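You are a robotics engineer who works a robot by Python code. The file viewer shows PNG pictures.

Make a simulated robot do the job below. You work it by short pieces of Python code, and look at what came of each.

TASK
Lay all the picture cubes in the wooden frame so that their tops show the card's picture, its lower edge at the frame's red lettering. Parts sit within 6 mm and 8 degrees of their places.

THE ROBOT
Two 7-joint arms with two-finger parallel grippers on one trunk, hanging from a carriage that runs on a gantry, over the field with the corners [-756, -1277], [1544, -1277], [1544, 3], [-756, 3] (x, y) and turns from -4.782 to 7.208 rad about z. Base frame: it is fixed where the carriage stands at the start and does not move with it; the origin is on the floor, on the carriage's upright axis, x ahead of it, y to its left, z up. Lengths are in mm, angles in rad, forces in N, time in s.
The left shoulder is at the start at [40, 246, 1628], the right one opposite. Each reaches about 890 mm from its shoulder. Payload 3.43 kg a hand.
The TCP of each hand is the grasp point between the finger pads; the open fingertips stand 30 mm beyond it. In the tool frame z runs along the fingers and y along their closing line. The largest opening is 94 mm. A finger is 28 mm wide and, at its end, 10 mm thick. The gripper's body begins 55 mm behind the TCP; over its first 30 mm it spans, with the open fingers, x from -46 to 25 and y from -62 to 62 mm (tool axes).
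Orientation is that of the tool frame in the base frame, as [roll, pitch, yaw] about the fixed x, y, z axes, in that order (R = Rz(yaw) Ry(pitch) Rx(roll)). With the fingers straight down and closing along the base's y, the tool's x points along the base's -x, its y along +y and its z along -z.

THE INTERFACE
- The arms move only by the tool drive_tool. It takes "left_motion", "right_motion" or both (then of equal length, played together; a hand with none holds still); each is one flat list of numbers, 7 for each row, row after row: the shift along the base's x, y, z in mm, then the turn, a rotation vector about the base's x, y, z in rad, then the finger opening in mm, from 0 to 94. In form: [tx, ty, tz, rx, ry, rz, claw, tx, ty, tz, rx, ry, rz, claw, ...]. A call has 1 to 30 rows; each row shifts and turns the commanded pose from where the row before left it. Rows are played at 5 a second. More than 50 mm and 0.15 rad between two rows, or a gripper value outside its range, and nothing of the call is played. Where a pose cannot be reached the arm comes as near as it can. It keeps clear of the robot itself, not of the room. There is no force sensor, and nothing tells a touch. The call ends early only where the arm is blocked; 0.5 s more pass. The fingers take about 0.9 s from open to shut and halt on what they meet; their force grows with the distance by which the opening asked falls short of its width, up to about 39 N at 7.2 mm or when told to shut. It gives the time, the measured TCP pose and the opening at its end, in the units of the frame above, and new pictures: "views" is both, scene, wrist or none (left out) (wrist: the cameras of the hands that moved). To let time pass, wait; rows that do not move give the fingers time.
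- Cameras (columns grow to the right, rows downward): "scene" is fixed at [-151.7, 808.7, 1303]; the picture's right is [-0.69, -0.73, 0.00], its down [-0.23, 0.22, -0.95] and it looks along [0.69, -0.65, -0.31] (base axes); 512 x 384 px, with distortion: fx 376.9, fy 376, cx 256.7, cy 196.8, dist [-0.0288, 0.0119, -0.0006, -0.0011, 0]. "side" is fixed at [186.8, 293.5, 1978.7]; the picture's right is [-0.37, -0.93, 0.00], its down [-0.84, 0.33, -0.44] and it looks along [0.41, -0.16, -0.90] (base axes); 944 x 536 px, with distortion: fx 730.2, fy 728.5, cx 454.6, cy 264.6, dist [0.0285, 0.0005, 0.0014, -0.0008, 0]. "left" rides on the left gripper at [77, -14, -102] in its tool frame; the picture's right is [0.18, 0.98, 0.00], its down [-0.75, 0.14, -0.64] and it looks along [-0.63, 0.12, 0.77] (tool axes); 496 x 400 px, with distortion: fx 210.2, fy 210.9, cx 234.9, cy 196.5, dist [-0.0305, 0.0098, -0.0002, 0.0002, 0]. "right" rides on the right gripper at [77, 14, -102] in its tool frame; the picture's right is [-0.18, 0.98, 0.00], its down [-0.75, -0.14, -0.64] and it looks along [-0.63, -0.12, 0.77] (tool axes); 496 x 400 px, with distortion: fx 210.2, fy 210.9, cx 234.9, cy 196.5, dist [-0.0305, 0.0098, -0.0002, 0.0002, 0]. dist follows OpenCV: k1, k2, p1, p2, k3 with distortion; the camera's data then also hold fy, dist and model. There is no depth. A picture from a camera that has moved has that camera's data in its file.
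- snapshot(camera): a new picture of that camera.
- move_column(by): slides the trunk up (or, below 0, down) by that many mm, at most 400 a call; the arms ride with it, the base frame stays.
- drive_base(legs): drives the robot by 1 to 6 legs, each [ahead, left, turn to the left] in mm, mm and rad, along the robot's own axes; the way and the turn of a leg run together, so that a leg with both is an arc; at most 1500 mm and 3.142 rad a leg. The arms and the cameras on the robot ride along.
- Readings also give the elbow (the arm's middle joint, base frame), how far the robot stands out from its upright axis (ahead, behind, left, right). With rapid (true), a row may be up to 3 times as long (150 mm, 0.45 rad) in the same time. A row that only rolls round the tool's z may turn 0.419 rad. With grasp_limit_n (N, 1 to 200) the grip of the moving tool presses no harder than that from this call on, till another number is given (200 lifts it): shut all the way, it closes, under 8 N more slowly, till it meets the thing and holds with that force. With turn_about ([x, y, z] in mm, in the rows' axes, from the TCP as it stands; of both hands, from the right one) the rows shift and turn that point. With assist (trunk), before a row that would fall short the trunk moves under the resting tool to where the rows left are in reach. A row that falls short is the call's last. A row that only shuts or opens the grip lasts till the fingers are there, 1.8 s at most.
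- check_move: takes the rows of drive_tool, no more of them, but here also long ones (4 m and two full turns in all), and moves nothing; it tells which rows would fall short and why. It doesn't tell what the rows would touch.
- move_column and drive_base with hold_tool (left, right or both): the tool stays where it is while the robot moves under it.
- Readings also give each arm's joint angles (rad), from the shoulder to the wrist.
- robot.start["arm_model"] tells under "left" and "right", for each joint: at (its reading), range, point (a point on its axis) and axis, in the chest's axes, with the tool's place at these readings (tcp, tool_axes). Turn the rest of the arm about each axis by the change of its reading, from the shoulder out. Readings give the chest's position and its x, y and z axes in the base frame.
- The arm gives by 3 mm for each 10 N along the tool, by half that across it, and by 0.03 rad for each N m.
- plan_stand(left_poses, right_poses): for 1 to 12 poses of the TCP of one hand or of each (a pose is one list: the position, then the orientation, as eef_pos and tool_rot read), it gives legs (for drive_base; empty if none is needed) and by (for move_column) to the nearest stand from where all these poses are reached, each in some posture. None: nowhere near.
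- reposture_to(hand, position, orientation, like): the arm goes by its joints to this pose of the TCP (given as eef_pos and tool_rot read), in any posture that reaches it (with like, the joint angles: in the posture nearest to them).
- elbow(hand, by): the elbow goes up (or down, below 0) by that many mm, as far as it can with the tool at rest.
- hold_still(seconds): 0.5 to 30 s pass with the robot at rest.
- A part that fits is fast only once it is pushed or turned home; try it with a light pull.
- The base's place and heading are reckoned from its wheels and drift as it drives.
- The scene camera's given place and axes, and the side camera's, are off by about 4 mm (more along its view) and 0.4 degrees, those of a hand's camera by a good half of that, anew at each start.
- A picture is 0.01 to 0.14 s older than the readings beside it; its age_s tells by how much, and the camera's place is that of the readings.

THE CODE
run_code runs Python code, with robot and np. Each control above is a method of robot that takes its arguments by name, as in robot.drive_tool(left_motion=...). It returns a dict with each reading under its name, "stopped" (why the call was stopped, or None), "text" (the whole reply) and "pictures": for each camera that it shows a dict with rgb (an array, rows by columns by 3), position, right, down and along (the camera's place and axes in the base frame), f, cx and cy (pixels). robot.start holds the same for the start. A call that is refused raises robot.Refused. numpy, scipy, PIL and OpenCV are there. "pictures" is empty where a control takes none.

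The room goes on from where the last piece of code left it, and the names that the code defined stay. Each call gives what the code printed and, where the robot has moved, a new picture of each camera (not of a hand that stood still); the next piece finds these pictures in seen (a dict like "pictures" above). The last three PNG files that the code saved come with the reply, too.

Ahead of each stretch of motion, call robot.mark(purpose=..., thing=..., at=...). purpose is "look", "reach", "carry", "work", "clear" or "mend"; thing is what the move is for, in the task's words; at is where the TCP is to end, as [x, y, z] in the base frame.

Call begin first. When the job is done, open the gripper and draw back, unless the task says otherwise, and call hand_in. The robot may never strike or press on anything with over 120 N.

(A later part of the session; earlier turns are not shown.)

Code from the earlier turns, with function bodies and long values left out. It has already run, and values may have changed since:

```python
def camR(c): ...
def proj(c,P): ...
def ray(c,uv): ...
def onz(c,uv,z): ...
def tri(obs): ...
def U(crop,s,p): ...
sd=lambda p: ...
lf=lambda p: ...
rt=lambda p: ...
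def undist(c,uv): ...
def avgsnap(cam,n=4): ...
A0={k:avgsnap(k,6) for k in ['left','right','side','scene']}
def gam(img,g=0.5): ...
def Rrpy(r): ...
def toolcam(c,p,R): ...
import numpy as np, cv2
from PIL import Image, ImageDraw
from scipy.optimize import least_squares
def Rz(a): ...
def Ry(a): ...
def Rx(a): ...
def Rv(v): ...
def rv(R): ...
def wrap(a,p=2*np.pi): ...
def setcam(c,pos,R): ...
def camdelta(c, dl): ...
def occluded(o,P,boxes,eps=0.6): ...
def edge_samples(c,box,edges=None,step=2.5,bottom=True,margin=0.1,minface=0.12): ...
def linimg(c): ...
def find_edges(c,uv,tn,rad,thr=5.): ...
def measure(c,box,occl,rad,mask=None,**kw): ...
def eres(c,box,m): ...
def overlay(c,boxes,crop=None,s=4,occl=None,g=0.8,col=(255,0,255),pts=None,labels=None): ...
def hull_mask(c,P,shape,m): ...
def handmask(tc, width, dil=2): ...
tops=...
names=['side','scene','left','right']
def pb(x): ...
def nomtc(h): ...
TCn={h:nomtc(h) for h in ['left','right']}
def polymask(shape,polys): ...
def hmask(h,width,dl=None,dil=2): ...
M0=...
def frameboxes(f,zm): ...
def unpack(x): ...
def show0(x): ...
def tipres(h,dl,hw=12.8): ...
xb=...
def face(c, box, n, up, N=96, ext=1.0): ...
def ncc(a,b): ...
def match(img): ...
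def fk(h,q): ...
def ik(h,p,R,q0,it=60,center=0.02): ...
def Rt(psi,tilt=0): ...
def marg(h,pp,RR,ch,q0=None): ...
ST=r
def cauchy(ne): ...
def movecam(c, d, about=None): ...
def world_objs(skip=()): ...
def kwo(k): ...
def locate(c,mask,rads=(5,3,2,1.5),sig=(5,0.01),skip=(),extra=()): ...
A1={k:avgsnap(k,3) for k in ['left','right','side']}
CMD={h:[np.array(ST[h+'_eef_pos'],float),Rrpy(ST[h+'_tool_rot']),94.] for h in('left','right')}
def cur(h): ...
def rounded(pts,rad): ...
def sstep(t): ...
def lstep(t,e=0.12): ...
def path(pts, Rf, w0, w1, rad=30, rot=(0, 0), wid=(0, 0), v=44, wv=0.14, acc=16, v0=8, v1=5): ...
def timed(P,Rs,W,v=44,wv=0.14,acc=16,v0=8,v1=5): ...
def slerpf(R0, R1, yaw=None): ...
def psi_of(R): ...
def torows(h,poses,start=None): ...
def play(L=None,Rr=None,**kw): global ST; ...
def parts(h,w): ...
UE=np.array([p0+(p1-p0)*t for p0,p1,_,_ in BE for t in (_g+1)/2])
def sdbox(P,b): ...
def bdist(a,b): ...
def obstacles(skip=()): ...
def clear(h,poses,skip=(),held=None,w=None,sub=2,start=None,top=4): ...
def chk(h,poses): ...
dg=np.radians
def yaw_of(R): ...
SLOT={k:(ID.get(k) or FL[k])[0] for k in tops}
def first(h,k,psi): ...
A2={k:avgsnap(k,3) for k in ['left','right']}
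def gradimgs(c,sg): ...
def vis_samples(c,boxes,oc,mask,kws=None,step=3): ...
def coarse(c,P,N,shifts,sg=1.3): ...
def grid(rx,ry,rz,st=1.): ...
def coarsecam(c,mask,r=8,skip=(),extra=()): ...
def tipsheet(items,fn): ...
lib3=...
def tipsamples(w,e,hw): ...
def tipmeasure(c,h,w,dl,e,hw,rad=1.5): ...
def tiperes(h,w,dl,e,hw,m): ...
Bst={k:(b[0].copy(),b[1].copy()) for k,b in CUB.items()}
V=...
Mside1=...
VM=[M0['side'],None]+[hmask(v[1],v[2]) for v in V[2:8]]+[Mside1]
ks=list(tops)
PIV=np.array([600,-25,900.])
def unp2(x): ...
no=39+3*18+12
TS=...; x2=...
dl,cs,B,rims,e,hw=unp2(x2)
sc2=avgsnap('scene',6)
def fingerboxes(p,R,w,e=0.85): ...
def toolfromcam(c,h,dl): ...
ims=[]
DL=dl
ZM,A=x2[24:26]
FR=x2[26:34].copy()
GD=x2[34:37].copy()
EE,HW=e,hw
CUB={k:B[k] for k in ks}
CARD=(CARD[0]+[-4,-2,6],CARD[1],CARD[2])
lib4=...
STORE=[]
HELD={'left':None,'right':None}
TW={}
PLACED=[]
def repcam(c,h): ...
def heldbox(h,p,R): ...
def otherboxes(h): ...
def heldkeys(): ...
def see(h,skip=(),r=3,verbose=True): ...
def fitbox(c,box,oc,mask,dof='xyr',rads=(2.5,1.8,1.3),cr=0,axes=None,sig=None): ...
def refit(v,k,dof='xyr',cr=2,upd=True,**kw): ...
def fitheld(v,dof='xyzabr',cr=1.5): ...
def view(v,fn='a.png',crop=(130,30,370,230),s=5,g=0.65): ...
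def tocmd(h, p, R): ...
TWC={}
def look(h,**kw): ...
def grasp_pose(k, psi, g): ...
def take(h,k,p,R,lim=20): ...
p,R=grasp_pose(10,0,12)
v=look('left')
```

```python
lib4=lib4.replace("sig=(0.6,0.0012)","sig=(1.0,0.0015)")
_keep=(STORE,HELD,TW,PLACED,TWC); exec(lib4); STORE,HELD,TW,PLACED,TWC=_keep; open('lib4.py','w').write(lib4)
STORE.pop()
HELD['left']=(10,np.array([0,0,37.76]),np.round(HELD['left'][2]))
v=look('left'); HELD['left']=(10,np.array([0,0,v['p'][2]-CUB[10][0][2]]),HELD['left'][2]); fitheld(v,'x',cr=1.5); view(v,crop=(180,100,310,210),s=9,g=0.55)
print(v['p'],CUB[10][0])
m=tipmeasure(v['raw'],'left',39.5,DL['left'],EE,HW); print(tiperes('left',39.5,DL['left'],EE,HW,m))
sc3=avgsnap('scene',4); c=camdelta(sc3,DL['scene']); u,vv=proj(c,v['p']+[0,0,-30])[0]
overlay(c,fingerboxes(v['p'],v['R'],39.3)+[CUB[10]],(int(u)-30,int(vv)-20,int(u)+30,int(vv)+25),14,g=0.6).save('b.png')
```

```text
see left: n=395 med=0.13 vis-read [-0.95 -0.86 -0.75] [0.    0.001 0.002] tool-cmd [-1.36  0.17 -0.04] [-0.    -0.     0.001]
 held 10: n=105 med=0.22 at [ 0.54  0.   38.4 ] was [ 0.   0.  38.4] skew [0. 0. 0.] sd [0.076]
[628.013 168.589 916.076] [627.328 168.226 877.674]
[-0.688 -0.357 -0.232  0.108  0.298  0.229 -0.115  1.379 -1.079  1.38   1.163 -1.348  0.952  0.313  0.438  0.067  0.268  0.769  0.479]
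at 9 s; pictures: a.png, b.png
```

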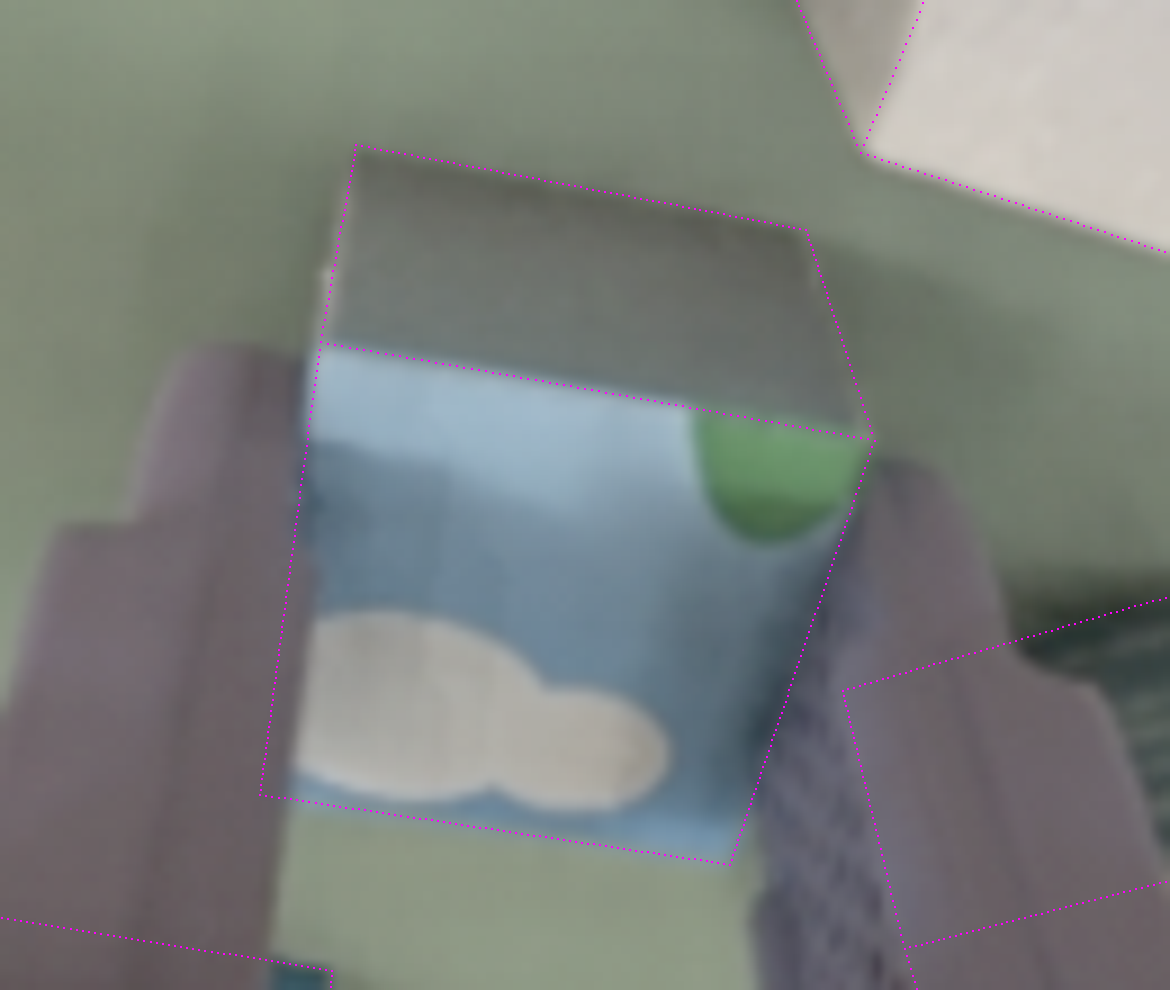

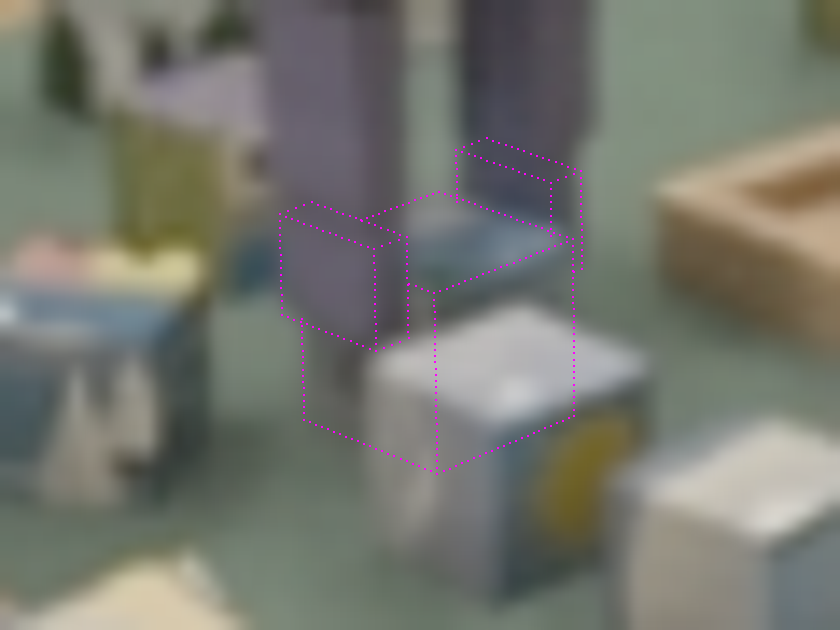

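```python
lib5=r'''
def fw(x,y,z=0): return np.array([FR[0],FR[1],z])+Rz(FR[2])@np.array([x,y,0.])
def tof(p): return Rz(-FR[2])@(p-np.array([FR[0],FR[1],0]))
def inner(): return FR[3]/2-FR[5],FR[4]/2-FR[5]
def nominal(rc): lx,ly=inner(); return np.array([(1.5-rc[0])*(2*lx-1)/4,(2-rc[1])*(2*ly-1)/5])
def tool_for(h,xy,zb,yaw=0):
    k,hp,hR=HELD[h]; R=Rz(FR[2]+yaw)@hR.T
    return fw(xy[0],xy[1],zb+A/2)-R@hp,R
def arm(h,ps): return {('L' if h=='left' else 'Rr'):ps}
def carry_path(h,xy,zb,ztrav,turn=None,lift=35,via=()):
    p,R=tool_for(h,xy,zb); pc,Rc=tocmd(h,p,R); p0,R0,w=cur(h); k,hp,hR=HELD[h]
    zt=ztrav+A/2+hp[2]
    if turn is None: turn=wrap(psi_of(Rc)-psi_of(R0))
    pts=[p0,np.r_[p0[:2],zt]]+[np.r_[q,zt] for q in via]+[np.r_[pc[:2],zt],pc]
    up=zt-p0[2]; dn=zt-pc[2]
    rad=[(max(up-lift,8),45)]+[(60,60)]*len(via)+[(45,max(dn-6,5))]
    ps=path(pts,slerpf(R0,Rc,turn),w,w,rad=rad,rot=(lift,dn*0.8+3))
    print(' carry n',len(ps),'turn',round(np.degrees(turn)),'clear',clear(h,ps,skip=heldkeys(),held=HELD[h][1:],w=40),chk(h,ps)['text'])
    return ps
def gaps(box,k=None):
    # gaps of a cube to the frame's walls / neighbours: far(+x), near(-x), left(+y), right(-y)
    lx,ly=inner()
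    def ext(b):
        P=np.array([tof(b[0]+b[1]@(b[2]*[sx,sy,sz])) for sx in(-1,1) for sy in(-1,1) for sz in(-1,1)]); return P.min(0),P.max(0)
    lo,hi=ext(box); g=[lx-hi[0],lo[0]+lx,ly-hi[1],lo[1]+ly]; c=(lo+hi)/2
    for j in PLACED:
        if j==k: continue
        l2,h2=ext(CUB[j]); c2=(l2+h2)/2; d=c2-c
        if abs(d[0])>abs(d[1]):
            if l2[1]<hi[1]+.2 and h2[1]>lo[1]-.2:
                if d[0]>0: g[0]=min(g[0],l2[0]-hi[0])
                else: g[1]=min(g[1],lo[0]-h2[0])
        elif l2[0]<hi[0]+.2 and h2[0]>lo[0]-.2:
            if d[1]>0: g[2]=min(g[2],l2[1]-hi[1])
            else: g[3]=min(g[3],lo[1]-h2[1])
    return np.round(g,1)
def status(h):
    b=heldbox(h,*TW[h]); e=np.degrees(rv(Rz(-FR[2])@b[1])); tipz=min((TW[h][0]+TW[h][1]@[x,y,30])[2] for x in(-14,14) for y in(-32,32))
    print(' held in frame',tof(b[0])[:2].round(2),'bottom-floor %.2f'%(b[0][2]-A/2-FR[7]),'tips-tops %.2f'%(tipz-FR[7]-A),'rot',e.round(2),'gaps far/near/left/right',gaps(b))
def lower(h,xy,zb,mid=None,v=10):
    p,R=tool_for(h,xy,zb); pc,Rc=tocmd(h,p,R); p0,R0,w=cur(h); pts=[p0]
    for m in (mid or []): pts.append(tocmd(h,*tool_for(h,m[0],m[1]))[0])
    pts.append(pc); Lt=np.linalg.norm(pc-p0)
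    ps=path(pts,slerpf(R0,Rc),w,w,rad=3,rot=(0,Lt*0.6),v=v,v0=3,v1=2,acc=4)
    return ps
def release(h,w=52):
    p,R,_=cur(h); k=HELD[h][0]; b=heldbox(h,*TW[h])
    play(**arm(h,[(p,R,w)]))
    HELD[h]=None; CUB[k]=(np.r_[b[0][:2],FR[7]+A/2],Rz(yaw_of(b[1])),b[2]); PLACED.append(k)
    return k
def report(ks=None):
    for k in (ks or PLACED):
        b=CUB[k]; f=tof(b[0])[:2]; print(' ',k,SLOT[k],f.round(2),'off nominal',(f-nominal(SLOT[k])).round(1),'yaw %.2f'%np.degrees(wrap(yaw_of(b[1])-FR[2])),'gaps',gaps(b,k))
'''
open('lib5.py','w').write(lib5); exec(lib5)
lx,ly=inner(); print(lx,ly,A)
t=np.array([lx-A/2-1.0,-ly+A/2+1.0])
ps=carry_path('left',t+[-2,2],FR[6]+6,ZM+48,lift=28)
robot.mark(purpose='carry',thing='picture cube (cloud and treetop)',at=[float(x) for x in tool_for('left',t,FR[7])[0].round()])
play(ps)
v=look('left'); fitheld(v,'xz',cr=1); status('left'); view(v,crop=(130,30,390,230),s=5.5)
```

```text
82.64357029904143 103.1749212934965 39.511990986640534
 carry n 10 turn -5 clear [(6.2, ('held', 'rim1'), 9), (6.7, ('held', 'rim2'), 9), (12.1, ('tip', 9), 0), (12.5, ('fing', 9), 0)] every row is in reach
t=11.4 left n=10 read-cmd [ 1.  -0.1  0.4] [-0.002  0.006 -0.003] w 39.1 q [-0.11 -0.15 -0.94  1.14  0.44 -1.16  0.53] cz 1628.3
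see left: n=616 med=0.19 vis-read [-1.19  0.13  0.94] [ 0.001 -0.003  0.002] tool-cmd [ 0.49  0.28 -0.41] [-0.     0.002 -0.001]
 held 10: n=108 med=0.23 at [ 0.03  0.   39.51] was [ 0.54  0.   38.4 ] skew [-0.  0.  0.] sd [0.247 0.502]
 held in frame [ 62.16 -80.29] bottom-floor 15.37 tips-tops 5.08 rot [ 0.02  0.12 -0.1 ] gaps far/near/left/right [  0.6 125.  163.7   3.1]
at 11 s; pictures: scene, left, side, a.png
```

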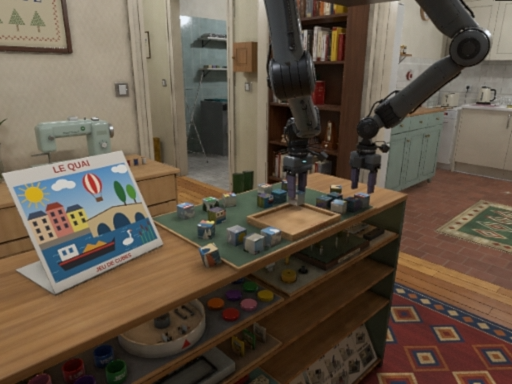

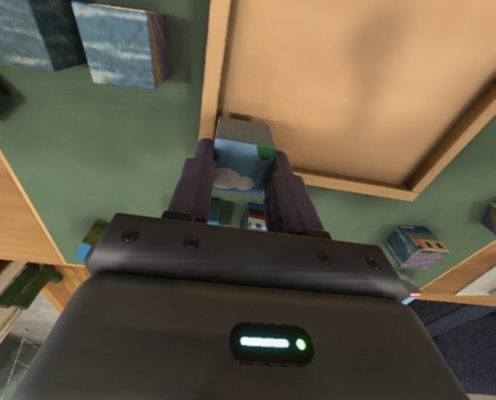

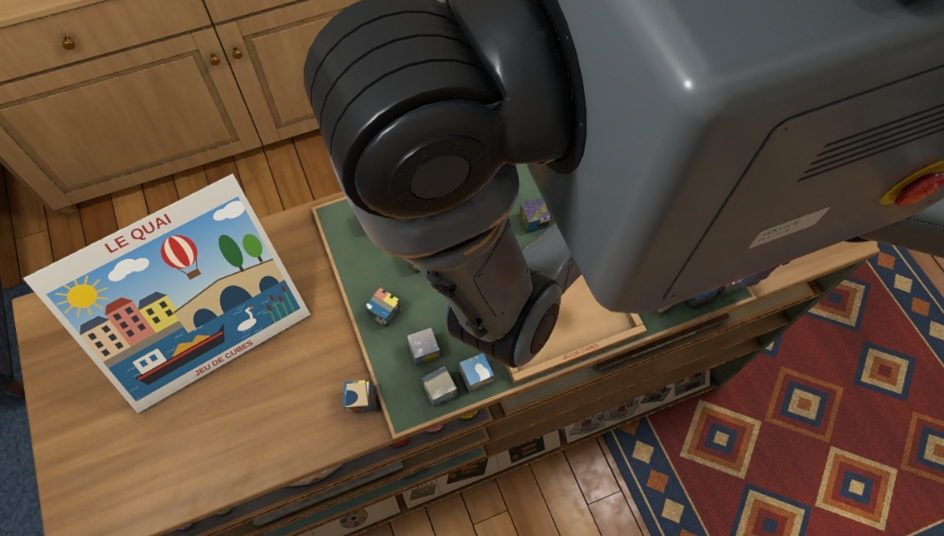

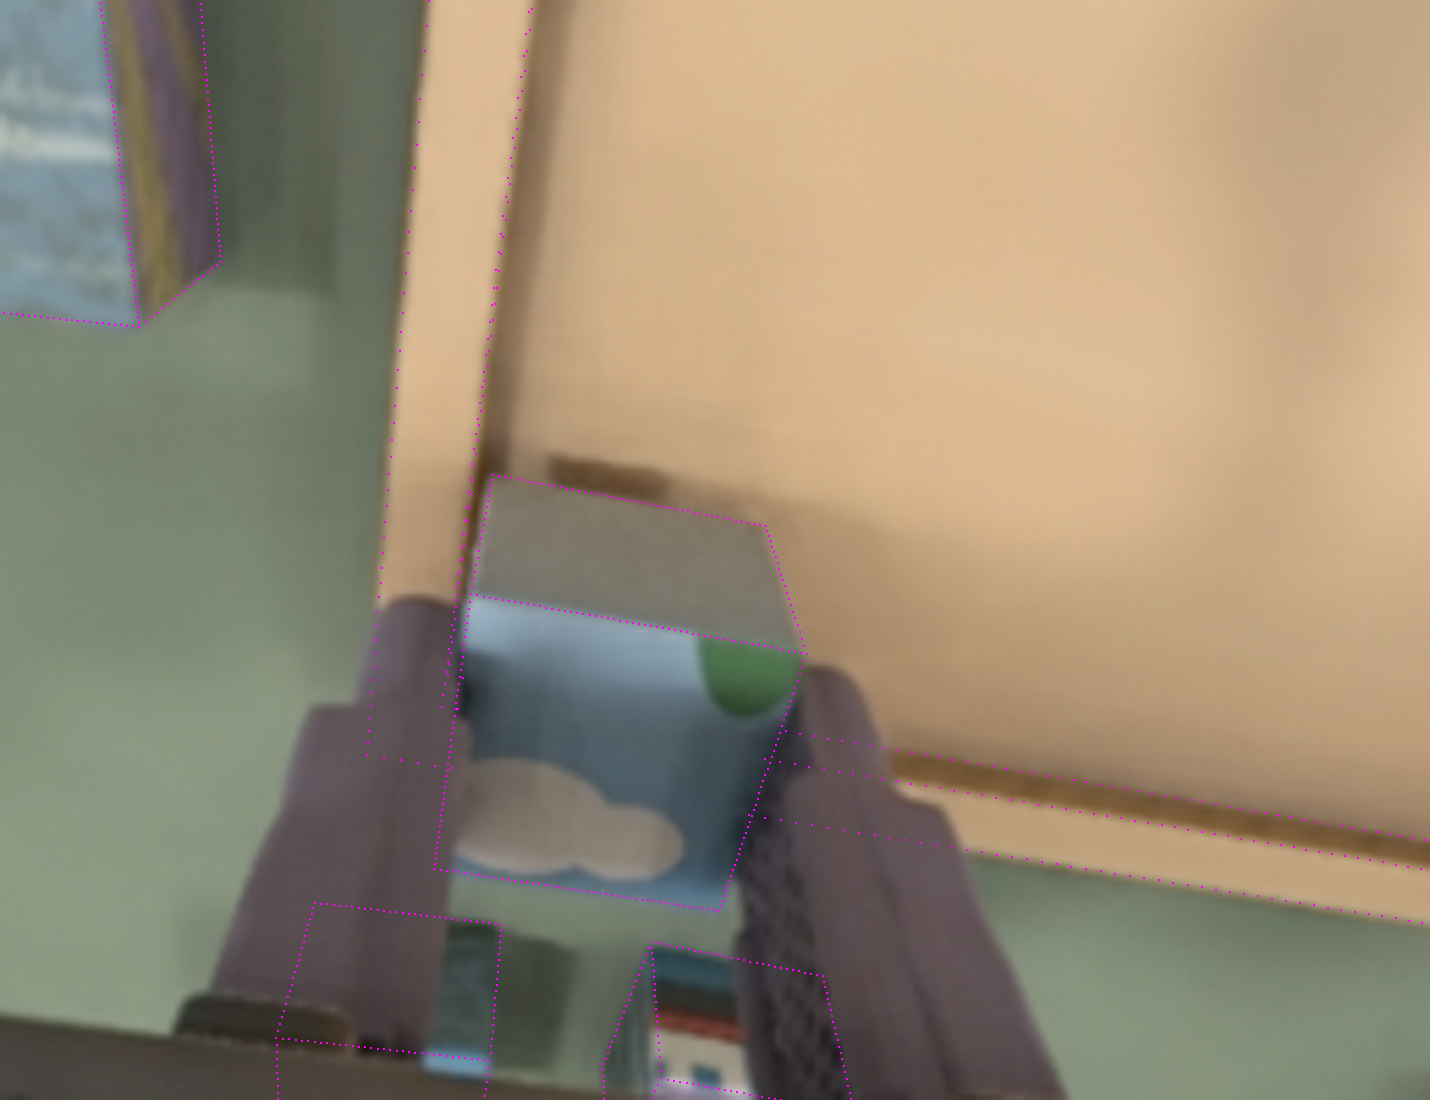

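```python
HELD['left']=(10,np.array([0.5,0,38.4]),HELD['left'][2]); fitheld(v,'x',cr=1); status('left')
ps=lower('left',t,FR[7]+0.1,mid=[(t+[-1.2,1.8],FR[6]+0.5),(t+[-1.0,1.2],FR[6]-3)])
print(len(ps)); play(ps)
v=look('left'); fitheld(v,'x',cr=1); status('left'); view(v,crop=(150,60,350,220),s=6.5)
```

```text
held 10: n=112 med=0.29 at [ 0.54 -0.   38.4 ] was [ 0.5  0.  38.4] skew [0. 0. 0.] sd [0.087]
 held in frame [ 61.65 -80.29] bottom-floor 16.48 tips-tops 5.08 rot [ 0.02  0.12 -0.1 ] gaps far/near/left/right [  1.2 124.5 163.7   3.1]
4
t=12.4 left n=4 read-cmd [-0.3 -0.7 -1. ] [ 0.003 -0.001 -0.003] w 39.1 q [-0.08 -0.16 -0.96  1.06  0.36 -1.11  0.63] cz 1628.1
see left: n=546 med=0.19 vis-read [-0.97 -0.2   0.41] [ 0.002 -0.002  0.001] tool-cmd [-0.19 -0.22 -0.7 ] [ 0.003 -0.004 -0.001]
 held 10: n=111 med=0.27 at [ 0.51 -0.   38.4 ] was [ 0.54 -0.   38.4 ] skew [ 0. -0. -0.] sd [0.081]
 held in frame [ 61.48 -82.81] bottom-floor -0.20 tips-tops -11.73 rot [ 0.16 -0.36 -0.02] gaps far/near/left/right [  1.3 124.2 166.2   0.5]
at 12 s; pictures: scene, left, side, a.png
```

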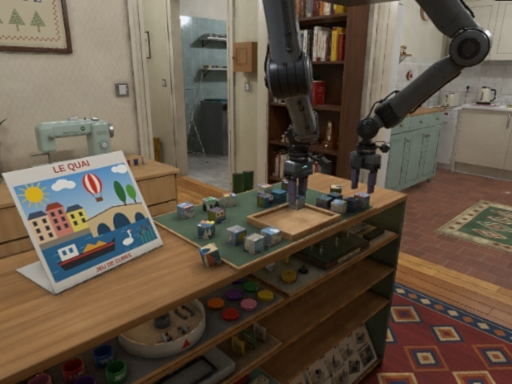

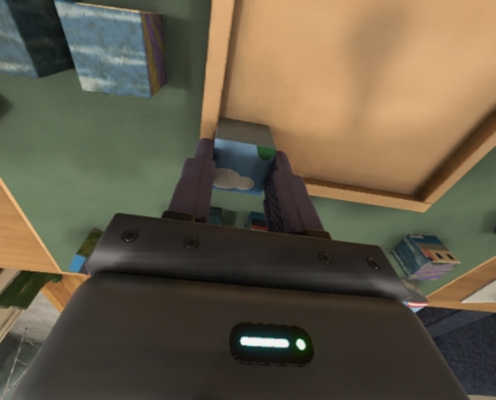

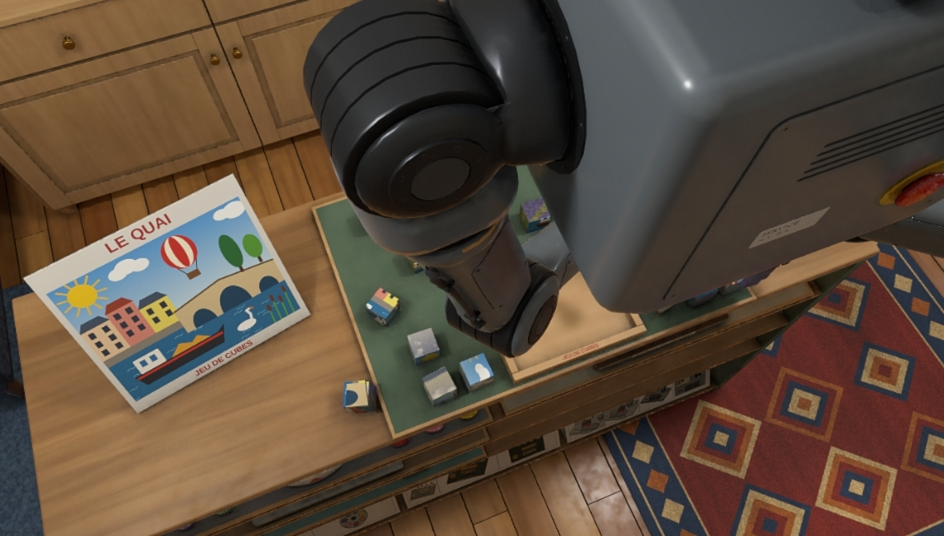

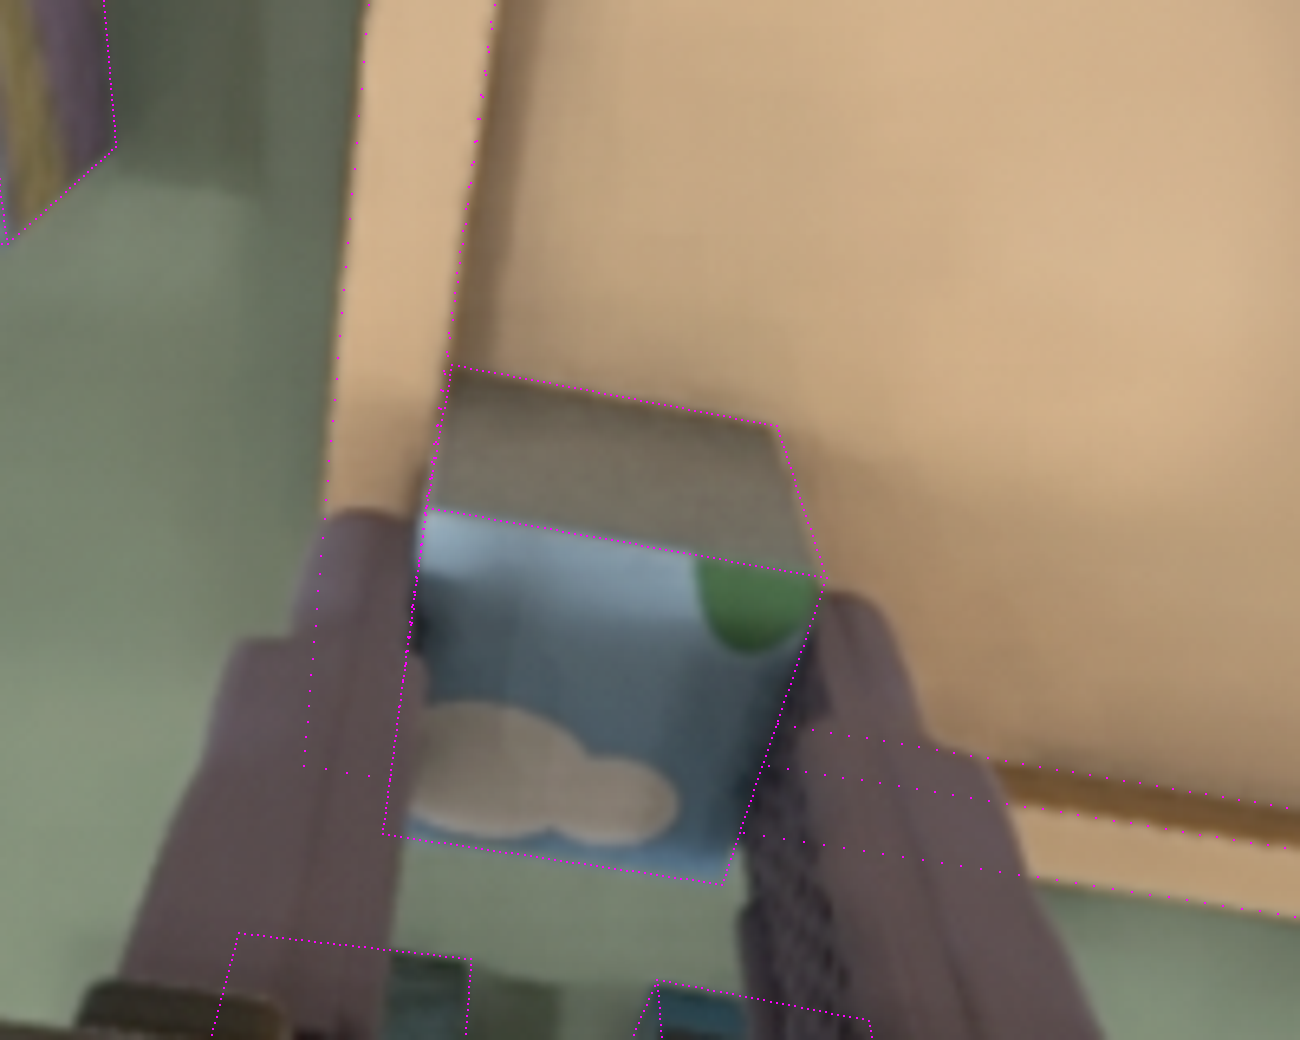

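```python
robot.mark(purpose='clear',thing='picture cube (cloud and treetop)',at=[float(x) for x in CMD['left'][0].round()])
k=release('left',54)
v=look('left',skip=[k]); b=refit(v,k,'xyz',cr=0,upd=False); refit(v,k,cr=0); report(); view(v,crop=(150,60,350,220),s=6.5)
v=look('right'); refit(v,20); refit(v,15,'xyzabr',cr=0,upd=False)
```

```text
t=13.4 left n=1 read-cmd [ 0.1 -1.2 -0.8] [ 0.001 -0.001 -0.003] w 54.2 q [-0.08 -0.16 -0.96  1.05  0.36 -1.11  0.63] cz 1628.2
see left: n=620 med=0.22 vis-read [-1.13 -0.28  0.49] [ 0.002 -0.002  0.001] tool-cmd [ 0.06 -0.67 -0.42] [ 0.002 -0.005 -0.002]
 cube 10: n=161 med=0.27 moved [ 0.29 -0.19 -0.9 ] [0. 0. 0.] sd [0.248 0.13  0.472]
 cube 10: n=163 med=0.29 moved [-0.18 -0.31  0.  ] [0.   0.   0.17] sd [0.144 0.089 0.007]
  10 (0, 4) [ 61.31 -83.12] off nominal [-0.3 -1. ] yaw 0.15 gaps [  1.5 124.1 166.5   0.2]
see right: n=337 med=0.17 vis-read [ 0.23  0.19 -0.28] [-0.  0. -0.] tool-cmd [-0.57 -1.29  0.11] [ 0.002 -0.002  0.001]
 cube 20: n=146 med=0.12 moved [ 0.01 -0.    0.  ] [ 0.    0.   -0.09] sd [0.087 0.077 0.006]
 cube 15: n=152 med=0.16 moved [ 0.19  0.01 -0.1 ] [-0.13 -0.37 -0.45] sd [0.516 0.177 0.535 0.008 0.008 0.009]
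at 13 s; pictures: scene, left, side, a.png
```

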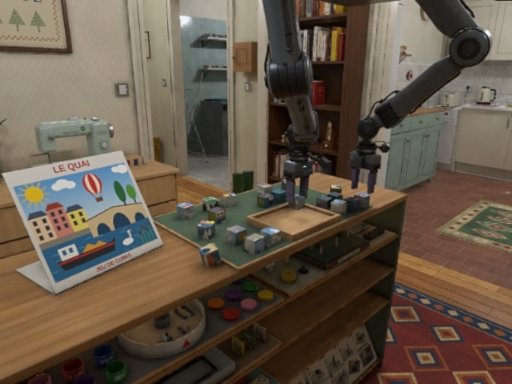

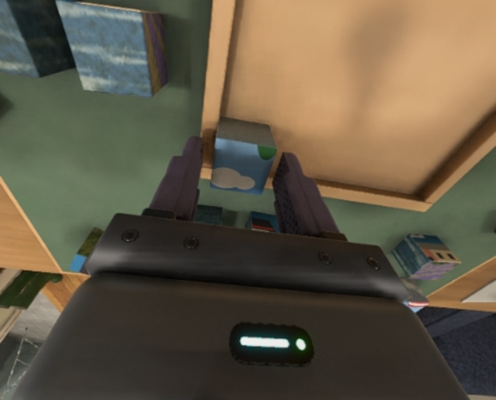

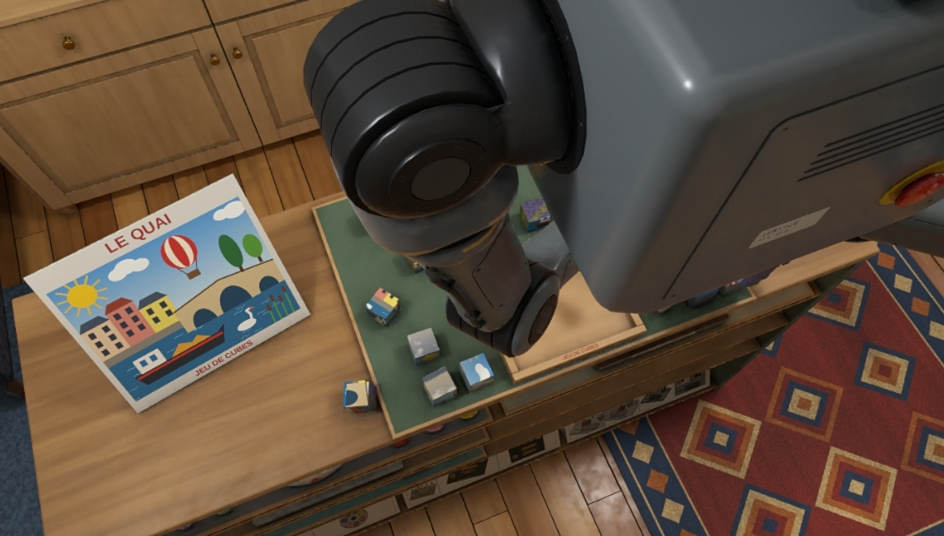

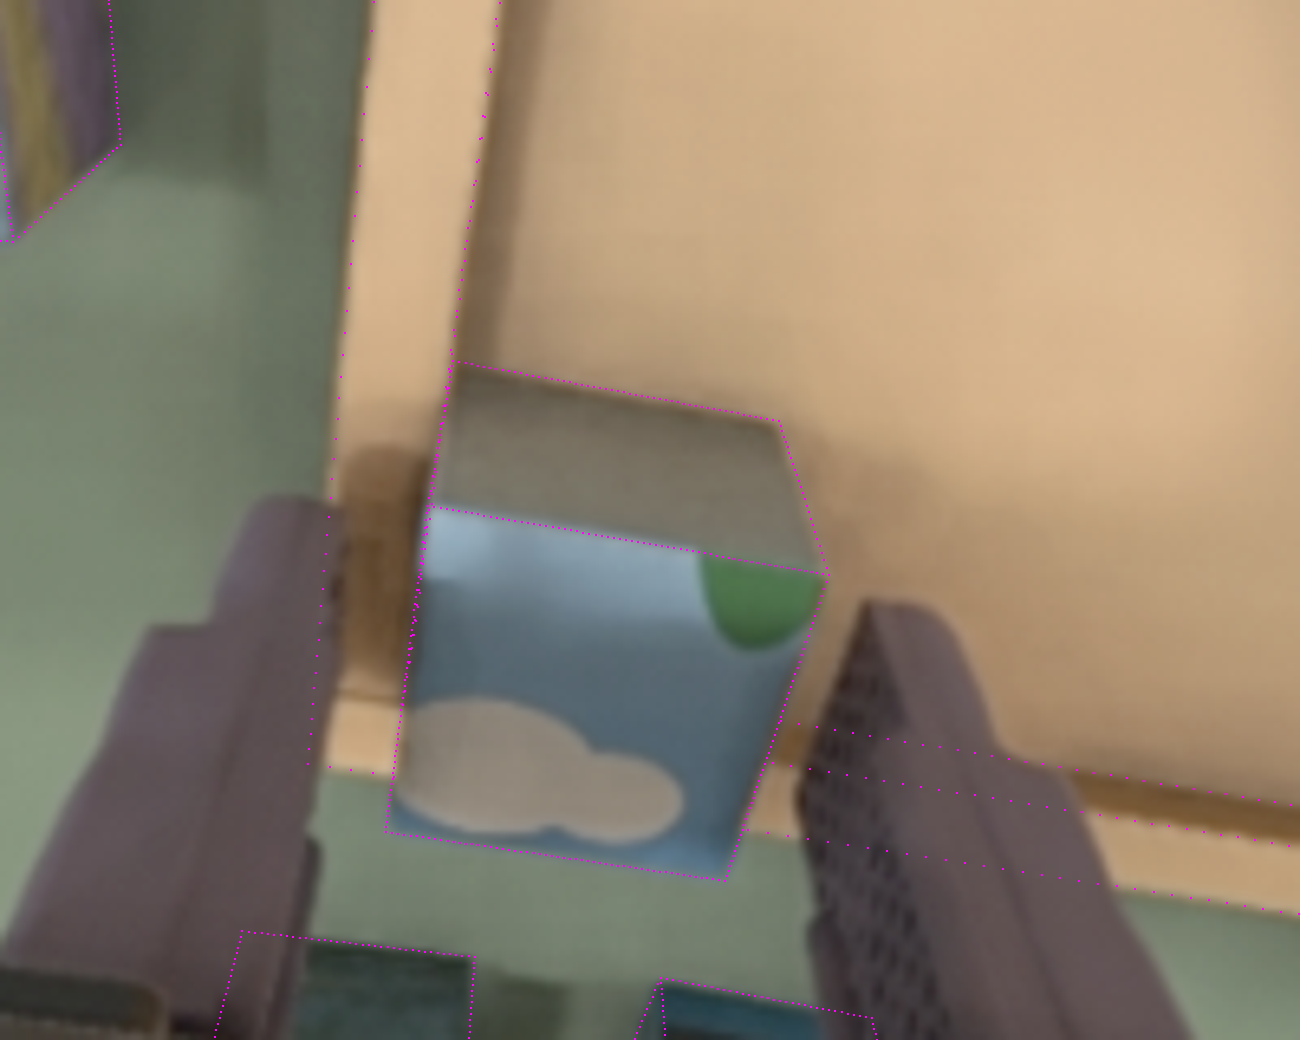

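```python
lib6=r'''
_obs0=obstacles if 'OBS0' not in globals() else OBS0; OBS0=_obs0
def hands_clear(h,ps,ops=None,w=None):
    o='left' if h=='right' else 'right'; best=(99,)
    ops=ops or [cur(o)]; n=max(len(ps),len(ops))
    for i in range(n):
        p,R,wa=ps[min(i,len(ps)-1)]; q,Q,wb=ops[min(i,len(ops)-1)]
        if np.linalg.norm(p-q)>420: continue
        for n1,c1,h1 in parts(h,max(wa,40))[-5:]+[('f',np.array([0,0,-5.]),np.array([14,50,35.]))]:
            for n2,c2,h2 in parts(o,max(wb,40))[-5:]+[('f',np.array([0,0,-5.]),np.array([14,50,35.]))]:
                a=(p+R@c1,R,h1); b=(q+Q@c2,Q,h2)
                d=min(sdbox(a[0]+(UE*a[2])@a[1].T,b).min(),sdbox(b[0]+(UE*b[2])@b[1].T,a).min())
                if d<best[0]: best=(round(float(d)),n1,n2,i)
    return best
def leave_path(h,P,R,w=54,turn=None,ztrav=None,via=()):
    pc,Rc=tocmd(h,P,R); p0,R0,w0=cur(h); zt=max(ztrav or FR[7]+A+30+24,pc[2]+8)
    if turn is None: turn=psi_of(Rc)-psi_of(R0)
    lift=max(FR[7]+A+30+4-p0[2],3); up=zt-p0[2]; dn=zt-pc[2]
    pts=[p0,np.r_[p0[:2],zt]]+[np.r_[q,zt] for q in via]+[np.r_[pc[:2],zt],pc]
    ps=path(pts,slerpf(R0,Rc,turn),w0,w,rad=[(max(up-lift,5),50)]+[(60,60)]*len(via)+[(50,dn)],rot=(lift,3),wid=(lift,10))
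    print(' leave n',len(ps),'turn',round(np.degrees(turn)),'clear',clear(h,ps,skip=heldkeys()),chk(h,ps)['text'])
    return ps
def hover_pose(k,psi,above=15):
    return grasp_pose(k,dg(psi),-above)
def take_path(h,k,p,R):
    pc,Rc=tocmd(h,p,R); p0,R0,w=cur(h)
    lat=(pc-p0)-R[:,2]*((pc-p0)@R[:,2])
    ps=path([p0,p0+lat+(pc-p0-lat)*0.35,pc],slerpf(R0,Rc),w,w,rad=6,rot=(0,np.linalg.norm(pc-p0)*0.4),v=16,v0=6,v1=3,acc=8)
    print(' take clear',clear(h,ps,skip=heldkeys(),top=3))
    return ps+[(pc,Rc,w),(pc,Rc,0.)]
def took(h,k,flat=True):
    p,R=toolfromcam(repcam(avgsnap(h,1),h),h,DL[h]); hp=R.T@(CUB[k][0]-p); hp[1]=0
    HELD[h]=(k,hp,np.round(R.T@CUB[k][1]))
    v=look(h); p,R=TW[h]; hp=R.T@(CUB[k][0]-p); print(' cube was at',hp.round(2),'skew',np.degrees(rv(R.T@CUB[k][1]@HELD[h][2].T)).round(2)); hp[1]=0
    pitch=rv(R.T@CUB[k][1]@HELD[h][2].T)[1]
    HELD[h]=(k,hp,Ry(pitch)@HELD[h][2]); fitheld(v,'x',cr=1)
    return v
def mk(purpose,k,p): robot.mark(purpose=purpose,thing='picture cube (%s)'%NAME[k],at=[float(round(x)) for x in p])
def both(h,ps,ops,**kw):
    o='left' if h=='right' else 'right'; print(' hands',hands_clear(h,ps,ops))
    return play(**arm(h,ps),**(arm(o,ops) if ops else {}),**kw)
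NAME={1:'balloon, left half',2:'trees',3:'red and yellow roofs',4:'beige house, top',5:'barge, middle',6:'barge, stern',7:'reeds',8:'beige house, foot',9:'houses and quay',10:'cloud and treetop',11:'sun',12:'basket and bridge top',13:'cloud and sun rays',14:'left arch',15:'right arch',16:'middle arch',17:'swan',18:'sky and basket',19:'barge, bow',20:'balloon, right half'}
'''
open('lib6.py','w').write(lib6); exec(lib6)
pl=leave_path('left',*hover_pose(2,90))
p,R=grasp_pose(20,dg(90),12); pr=take_path('right',20,p,R)
mk('reach',20,p); both('right',pr,pl,grasp_limit_n=20)
v=took('right',20); view(v,crop=(150,60,350,220),s=6)
```

```text
leave n 15 turn 92 clear [(6.8, ('tip', 10), 0), (9.7, ('fing', 10), 0), (16.9, ('tip', 2), 14), (25.6, ('tip', 'rim2'), 0)] every row is in reach
 take clear [(7.6, ('tip', 20), 1), (7.8, ('fing', 20), 2), (25.5, ('tip', 19), 2)]
 hands (88, 'wrist', 'body', 0)
t=17.0 left n=15 read-cmd [ 1.3 -0.1 -1.4] [ 0.     0.003 -0.002] w 54.2 q [ 0.07 -0.19 -0.14  1.08  0.42 -1.14  1.38] cz 1628.8
t=17.0 right n=15 read-cmd [ 0.3 -1.8 -0.5] [ 0.003 -0.004 -0.003] w 39.0 q [-0.74  0.27 -0.09  1.62 -0.21 -0.84 -1.09] cz 1628.8
see right: n=228 med=0.19 vis-read [-1.11 -1.42  1.33] [0.    0.001 0.   ] tool-cmd [-0.29 -1.32 -0.01] [ 0.007 -0.003 -0.002]
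 cube was at [ 0.17  0.31 37.64] skew [-0.05  0.27 -0.2 ]
 held 20: n=118 med=0.19 at [-0.12 -0.   37.64] was [ 0.17  0.   37.64] skew [-0.    0.27  0.  ] sd [0.092]
at 17 s; pictures: scene, right, left, side, a.png
```

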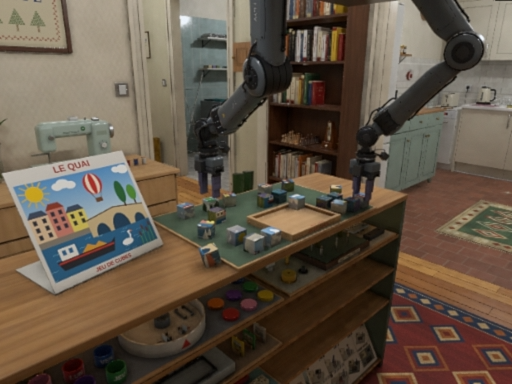

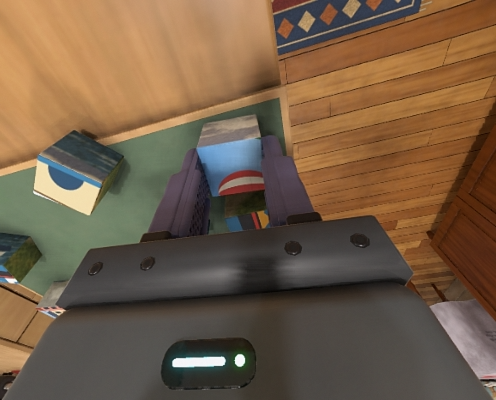

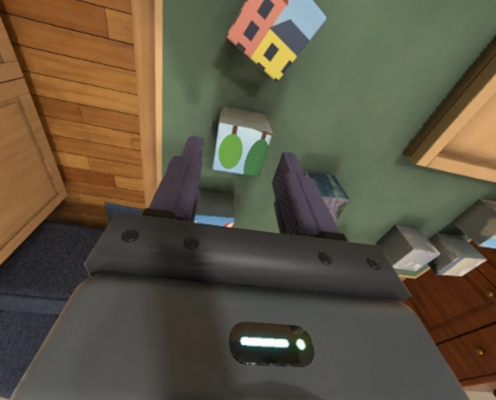

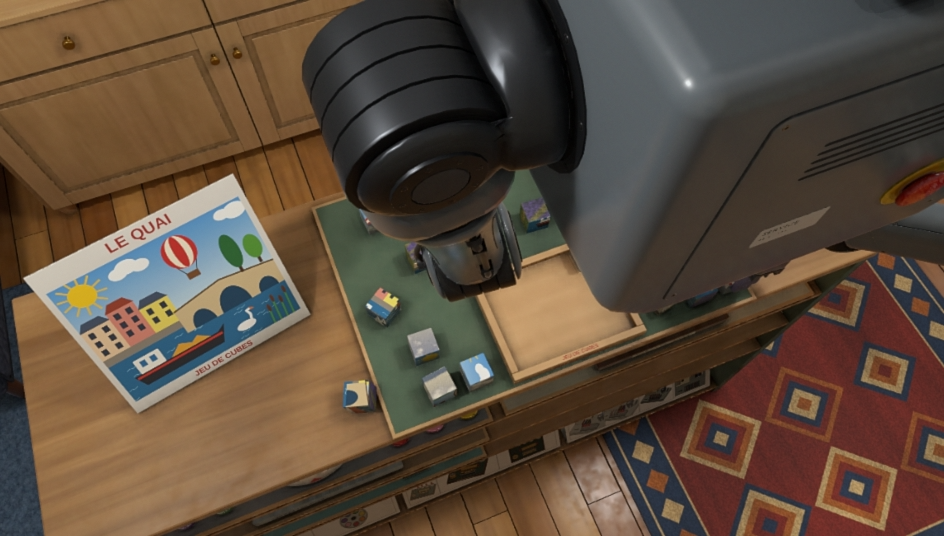

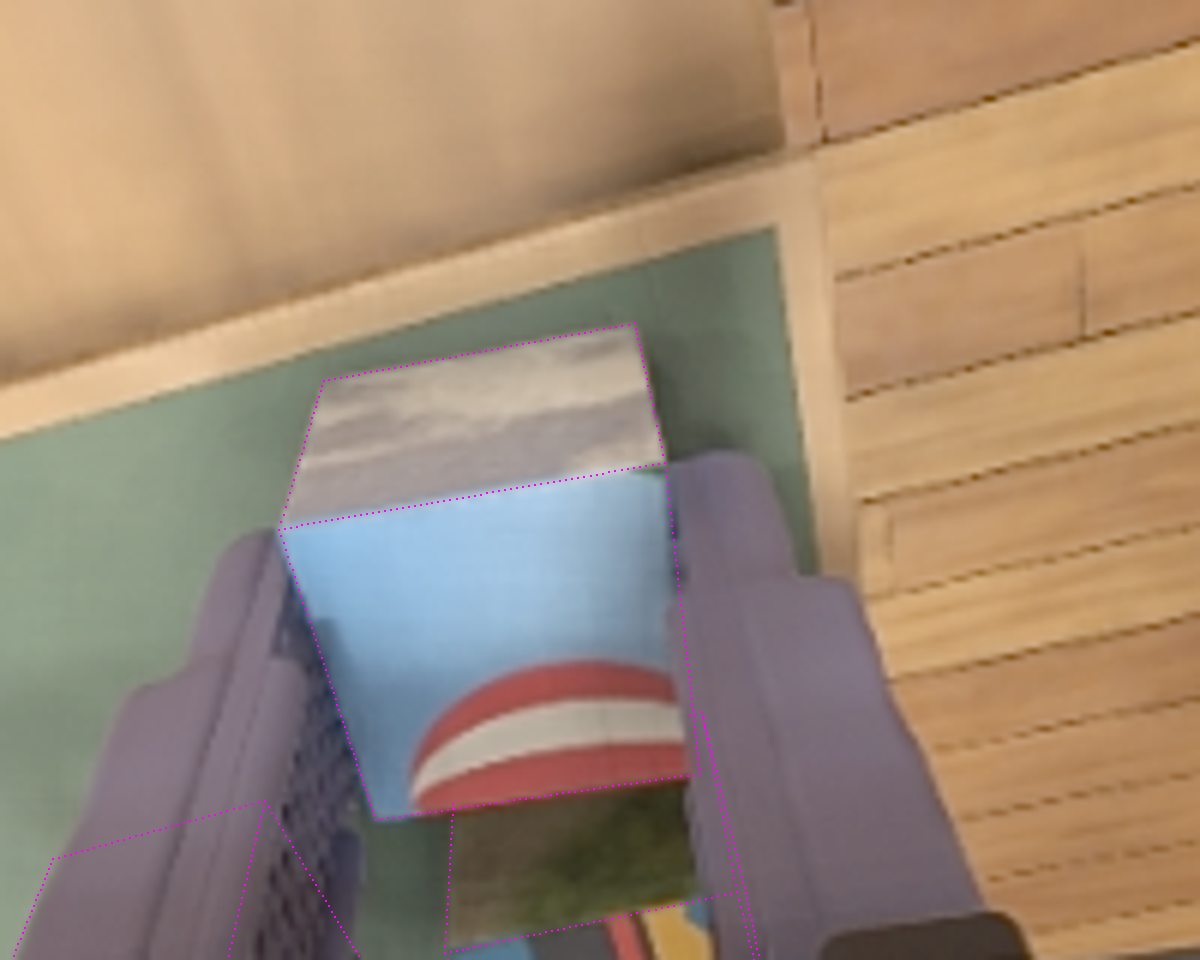

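```python
def target(k,wall=0.9):
    lx,ly=inner(); r,c=SLOT[k]
    return np.array([(1.5-r)/1.5*(lx-A/2-wall),(2-c)/2*(ly-A/2-wall)])
def go_over(h,t,off=(0,0),turn=None,lift=42,via=(),zb=None,ztrav=None,ops=None):
    k=HELD[h][0]; top=FR[7]+A
    ps=carry_path(h,t+off,zb or top+5,ztrav or top+18,turn=turn,lift=lift,via=via)
    mk('carry',k,tool_for(h,t,FR[7])[0]); both(h,ps,ops)
    v=look(h); fitheld(v,'x',cr=1); status(h); return v
t=target(20)+[0,-0.3]
v=go_over('right',t,(-1.5,1.5)); refit(v,10,cr=0,upd=False); view(v,crop=(110,10,370,230),s=5)
v2=look('left'); refit(v2,2)
```

```text
carry n 11 turn 5 clear [(6.8, ('held', 10), 10), (16.6, ('held', 19), 2), (25.0, ('tip', 19), 0), (25.5, ('fing', 19), 0)] every row is in reach
 hands (91, 'wrist', 'wrist', 10)
t=19.4 right n=11 read-cmd [ 0.2 -1.3 -1.7] [ 0.001  0.001 -0.003] w 39.0 q [-0.27  0.15 -0.79  1.57  0.28 -1.26 -1.04] cz 1628.9
see right: n=662 med=0.17 vis-read [-0.41 -1.15  0.85] [-0.001 -0.001 -0.   ] tool-cmd [-1.05 -2.02 -0.84] [ 0.003 -0.    -0.001]
 held 20: n=118 med=0.23 at [-0.18 -0.   37.64] was [-0.12 -0.   37.64] skew [-0.    0.27  0.  ] sd [0.089]
 held in frame [ 59.64 -40.87] bottom-floor 43.67 tips-tops 31.47 rot [-0.25  0.14  0.04] gaps far/near/left/right [  3.2 122.5 124.2   2.6]
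 cube 10: n=125 med=0.21 moved [0.19 0.06 0.  ] [0.   0.   0.21] sd [0.072 0.119 0.006]
see left: n=500 med=0.17 vis-read [-0.67 -1.05  0.1 ] [0.002 0.001 0.001] tool-cmd [ 0.15 -0.03 -0.78] [ 0.003  0.003 -0.002]
 cube 2: n=145 med=0.16 moved [-0.04 -0.12  0.  ] [0.   0.   0.34] sd [0.1   0.088 0.007]
at 19 s; pictures: scene, right, side, a.png
```

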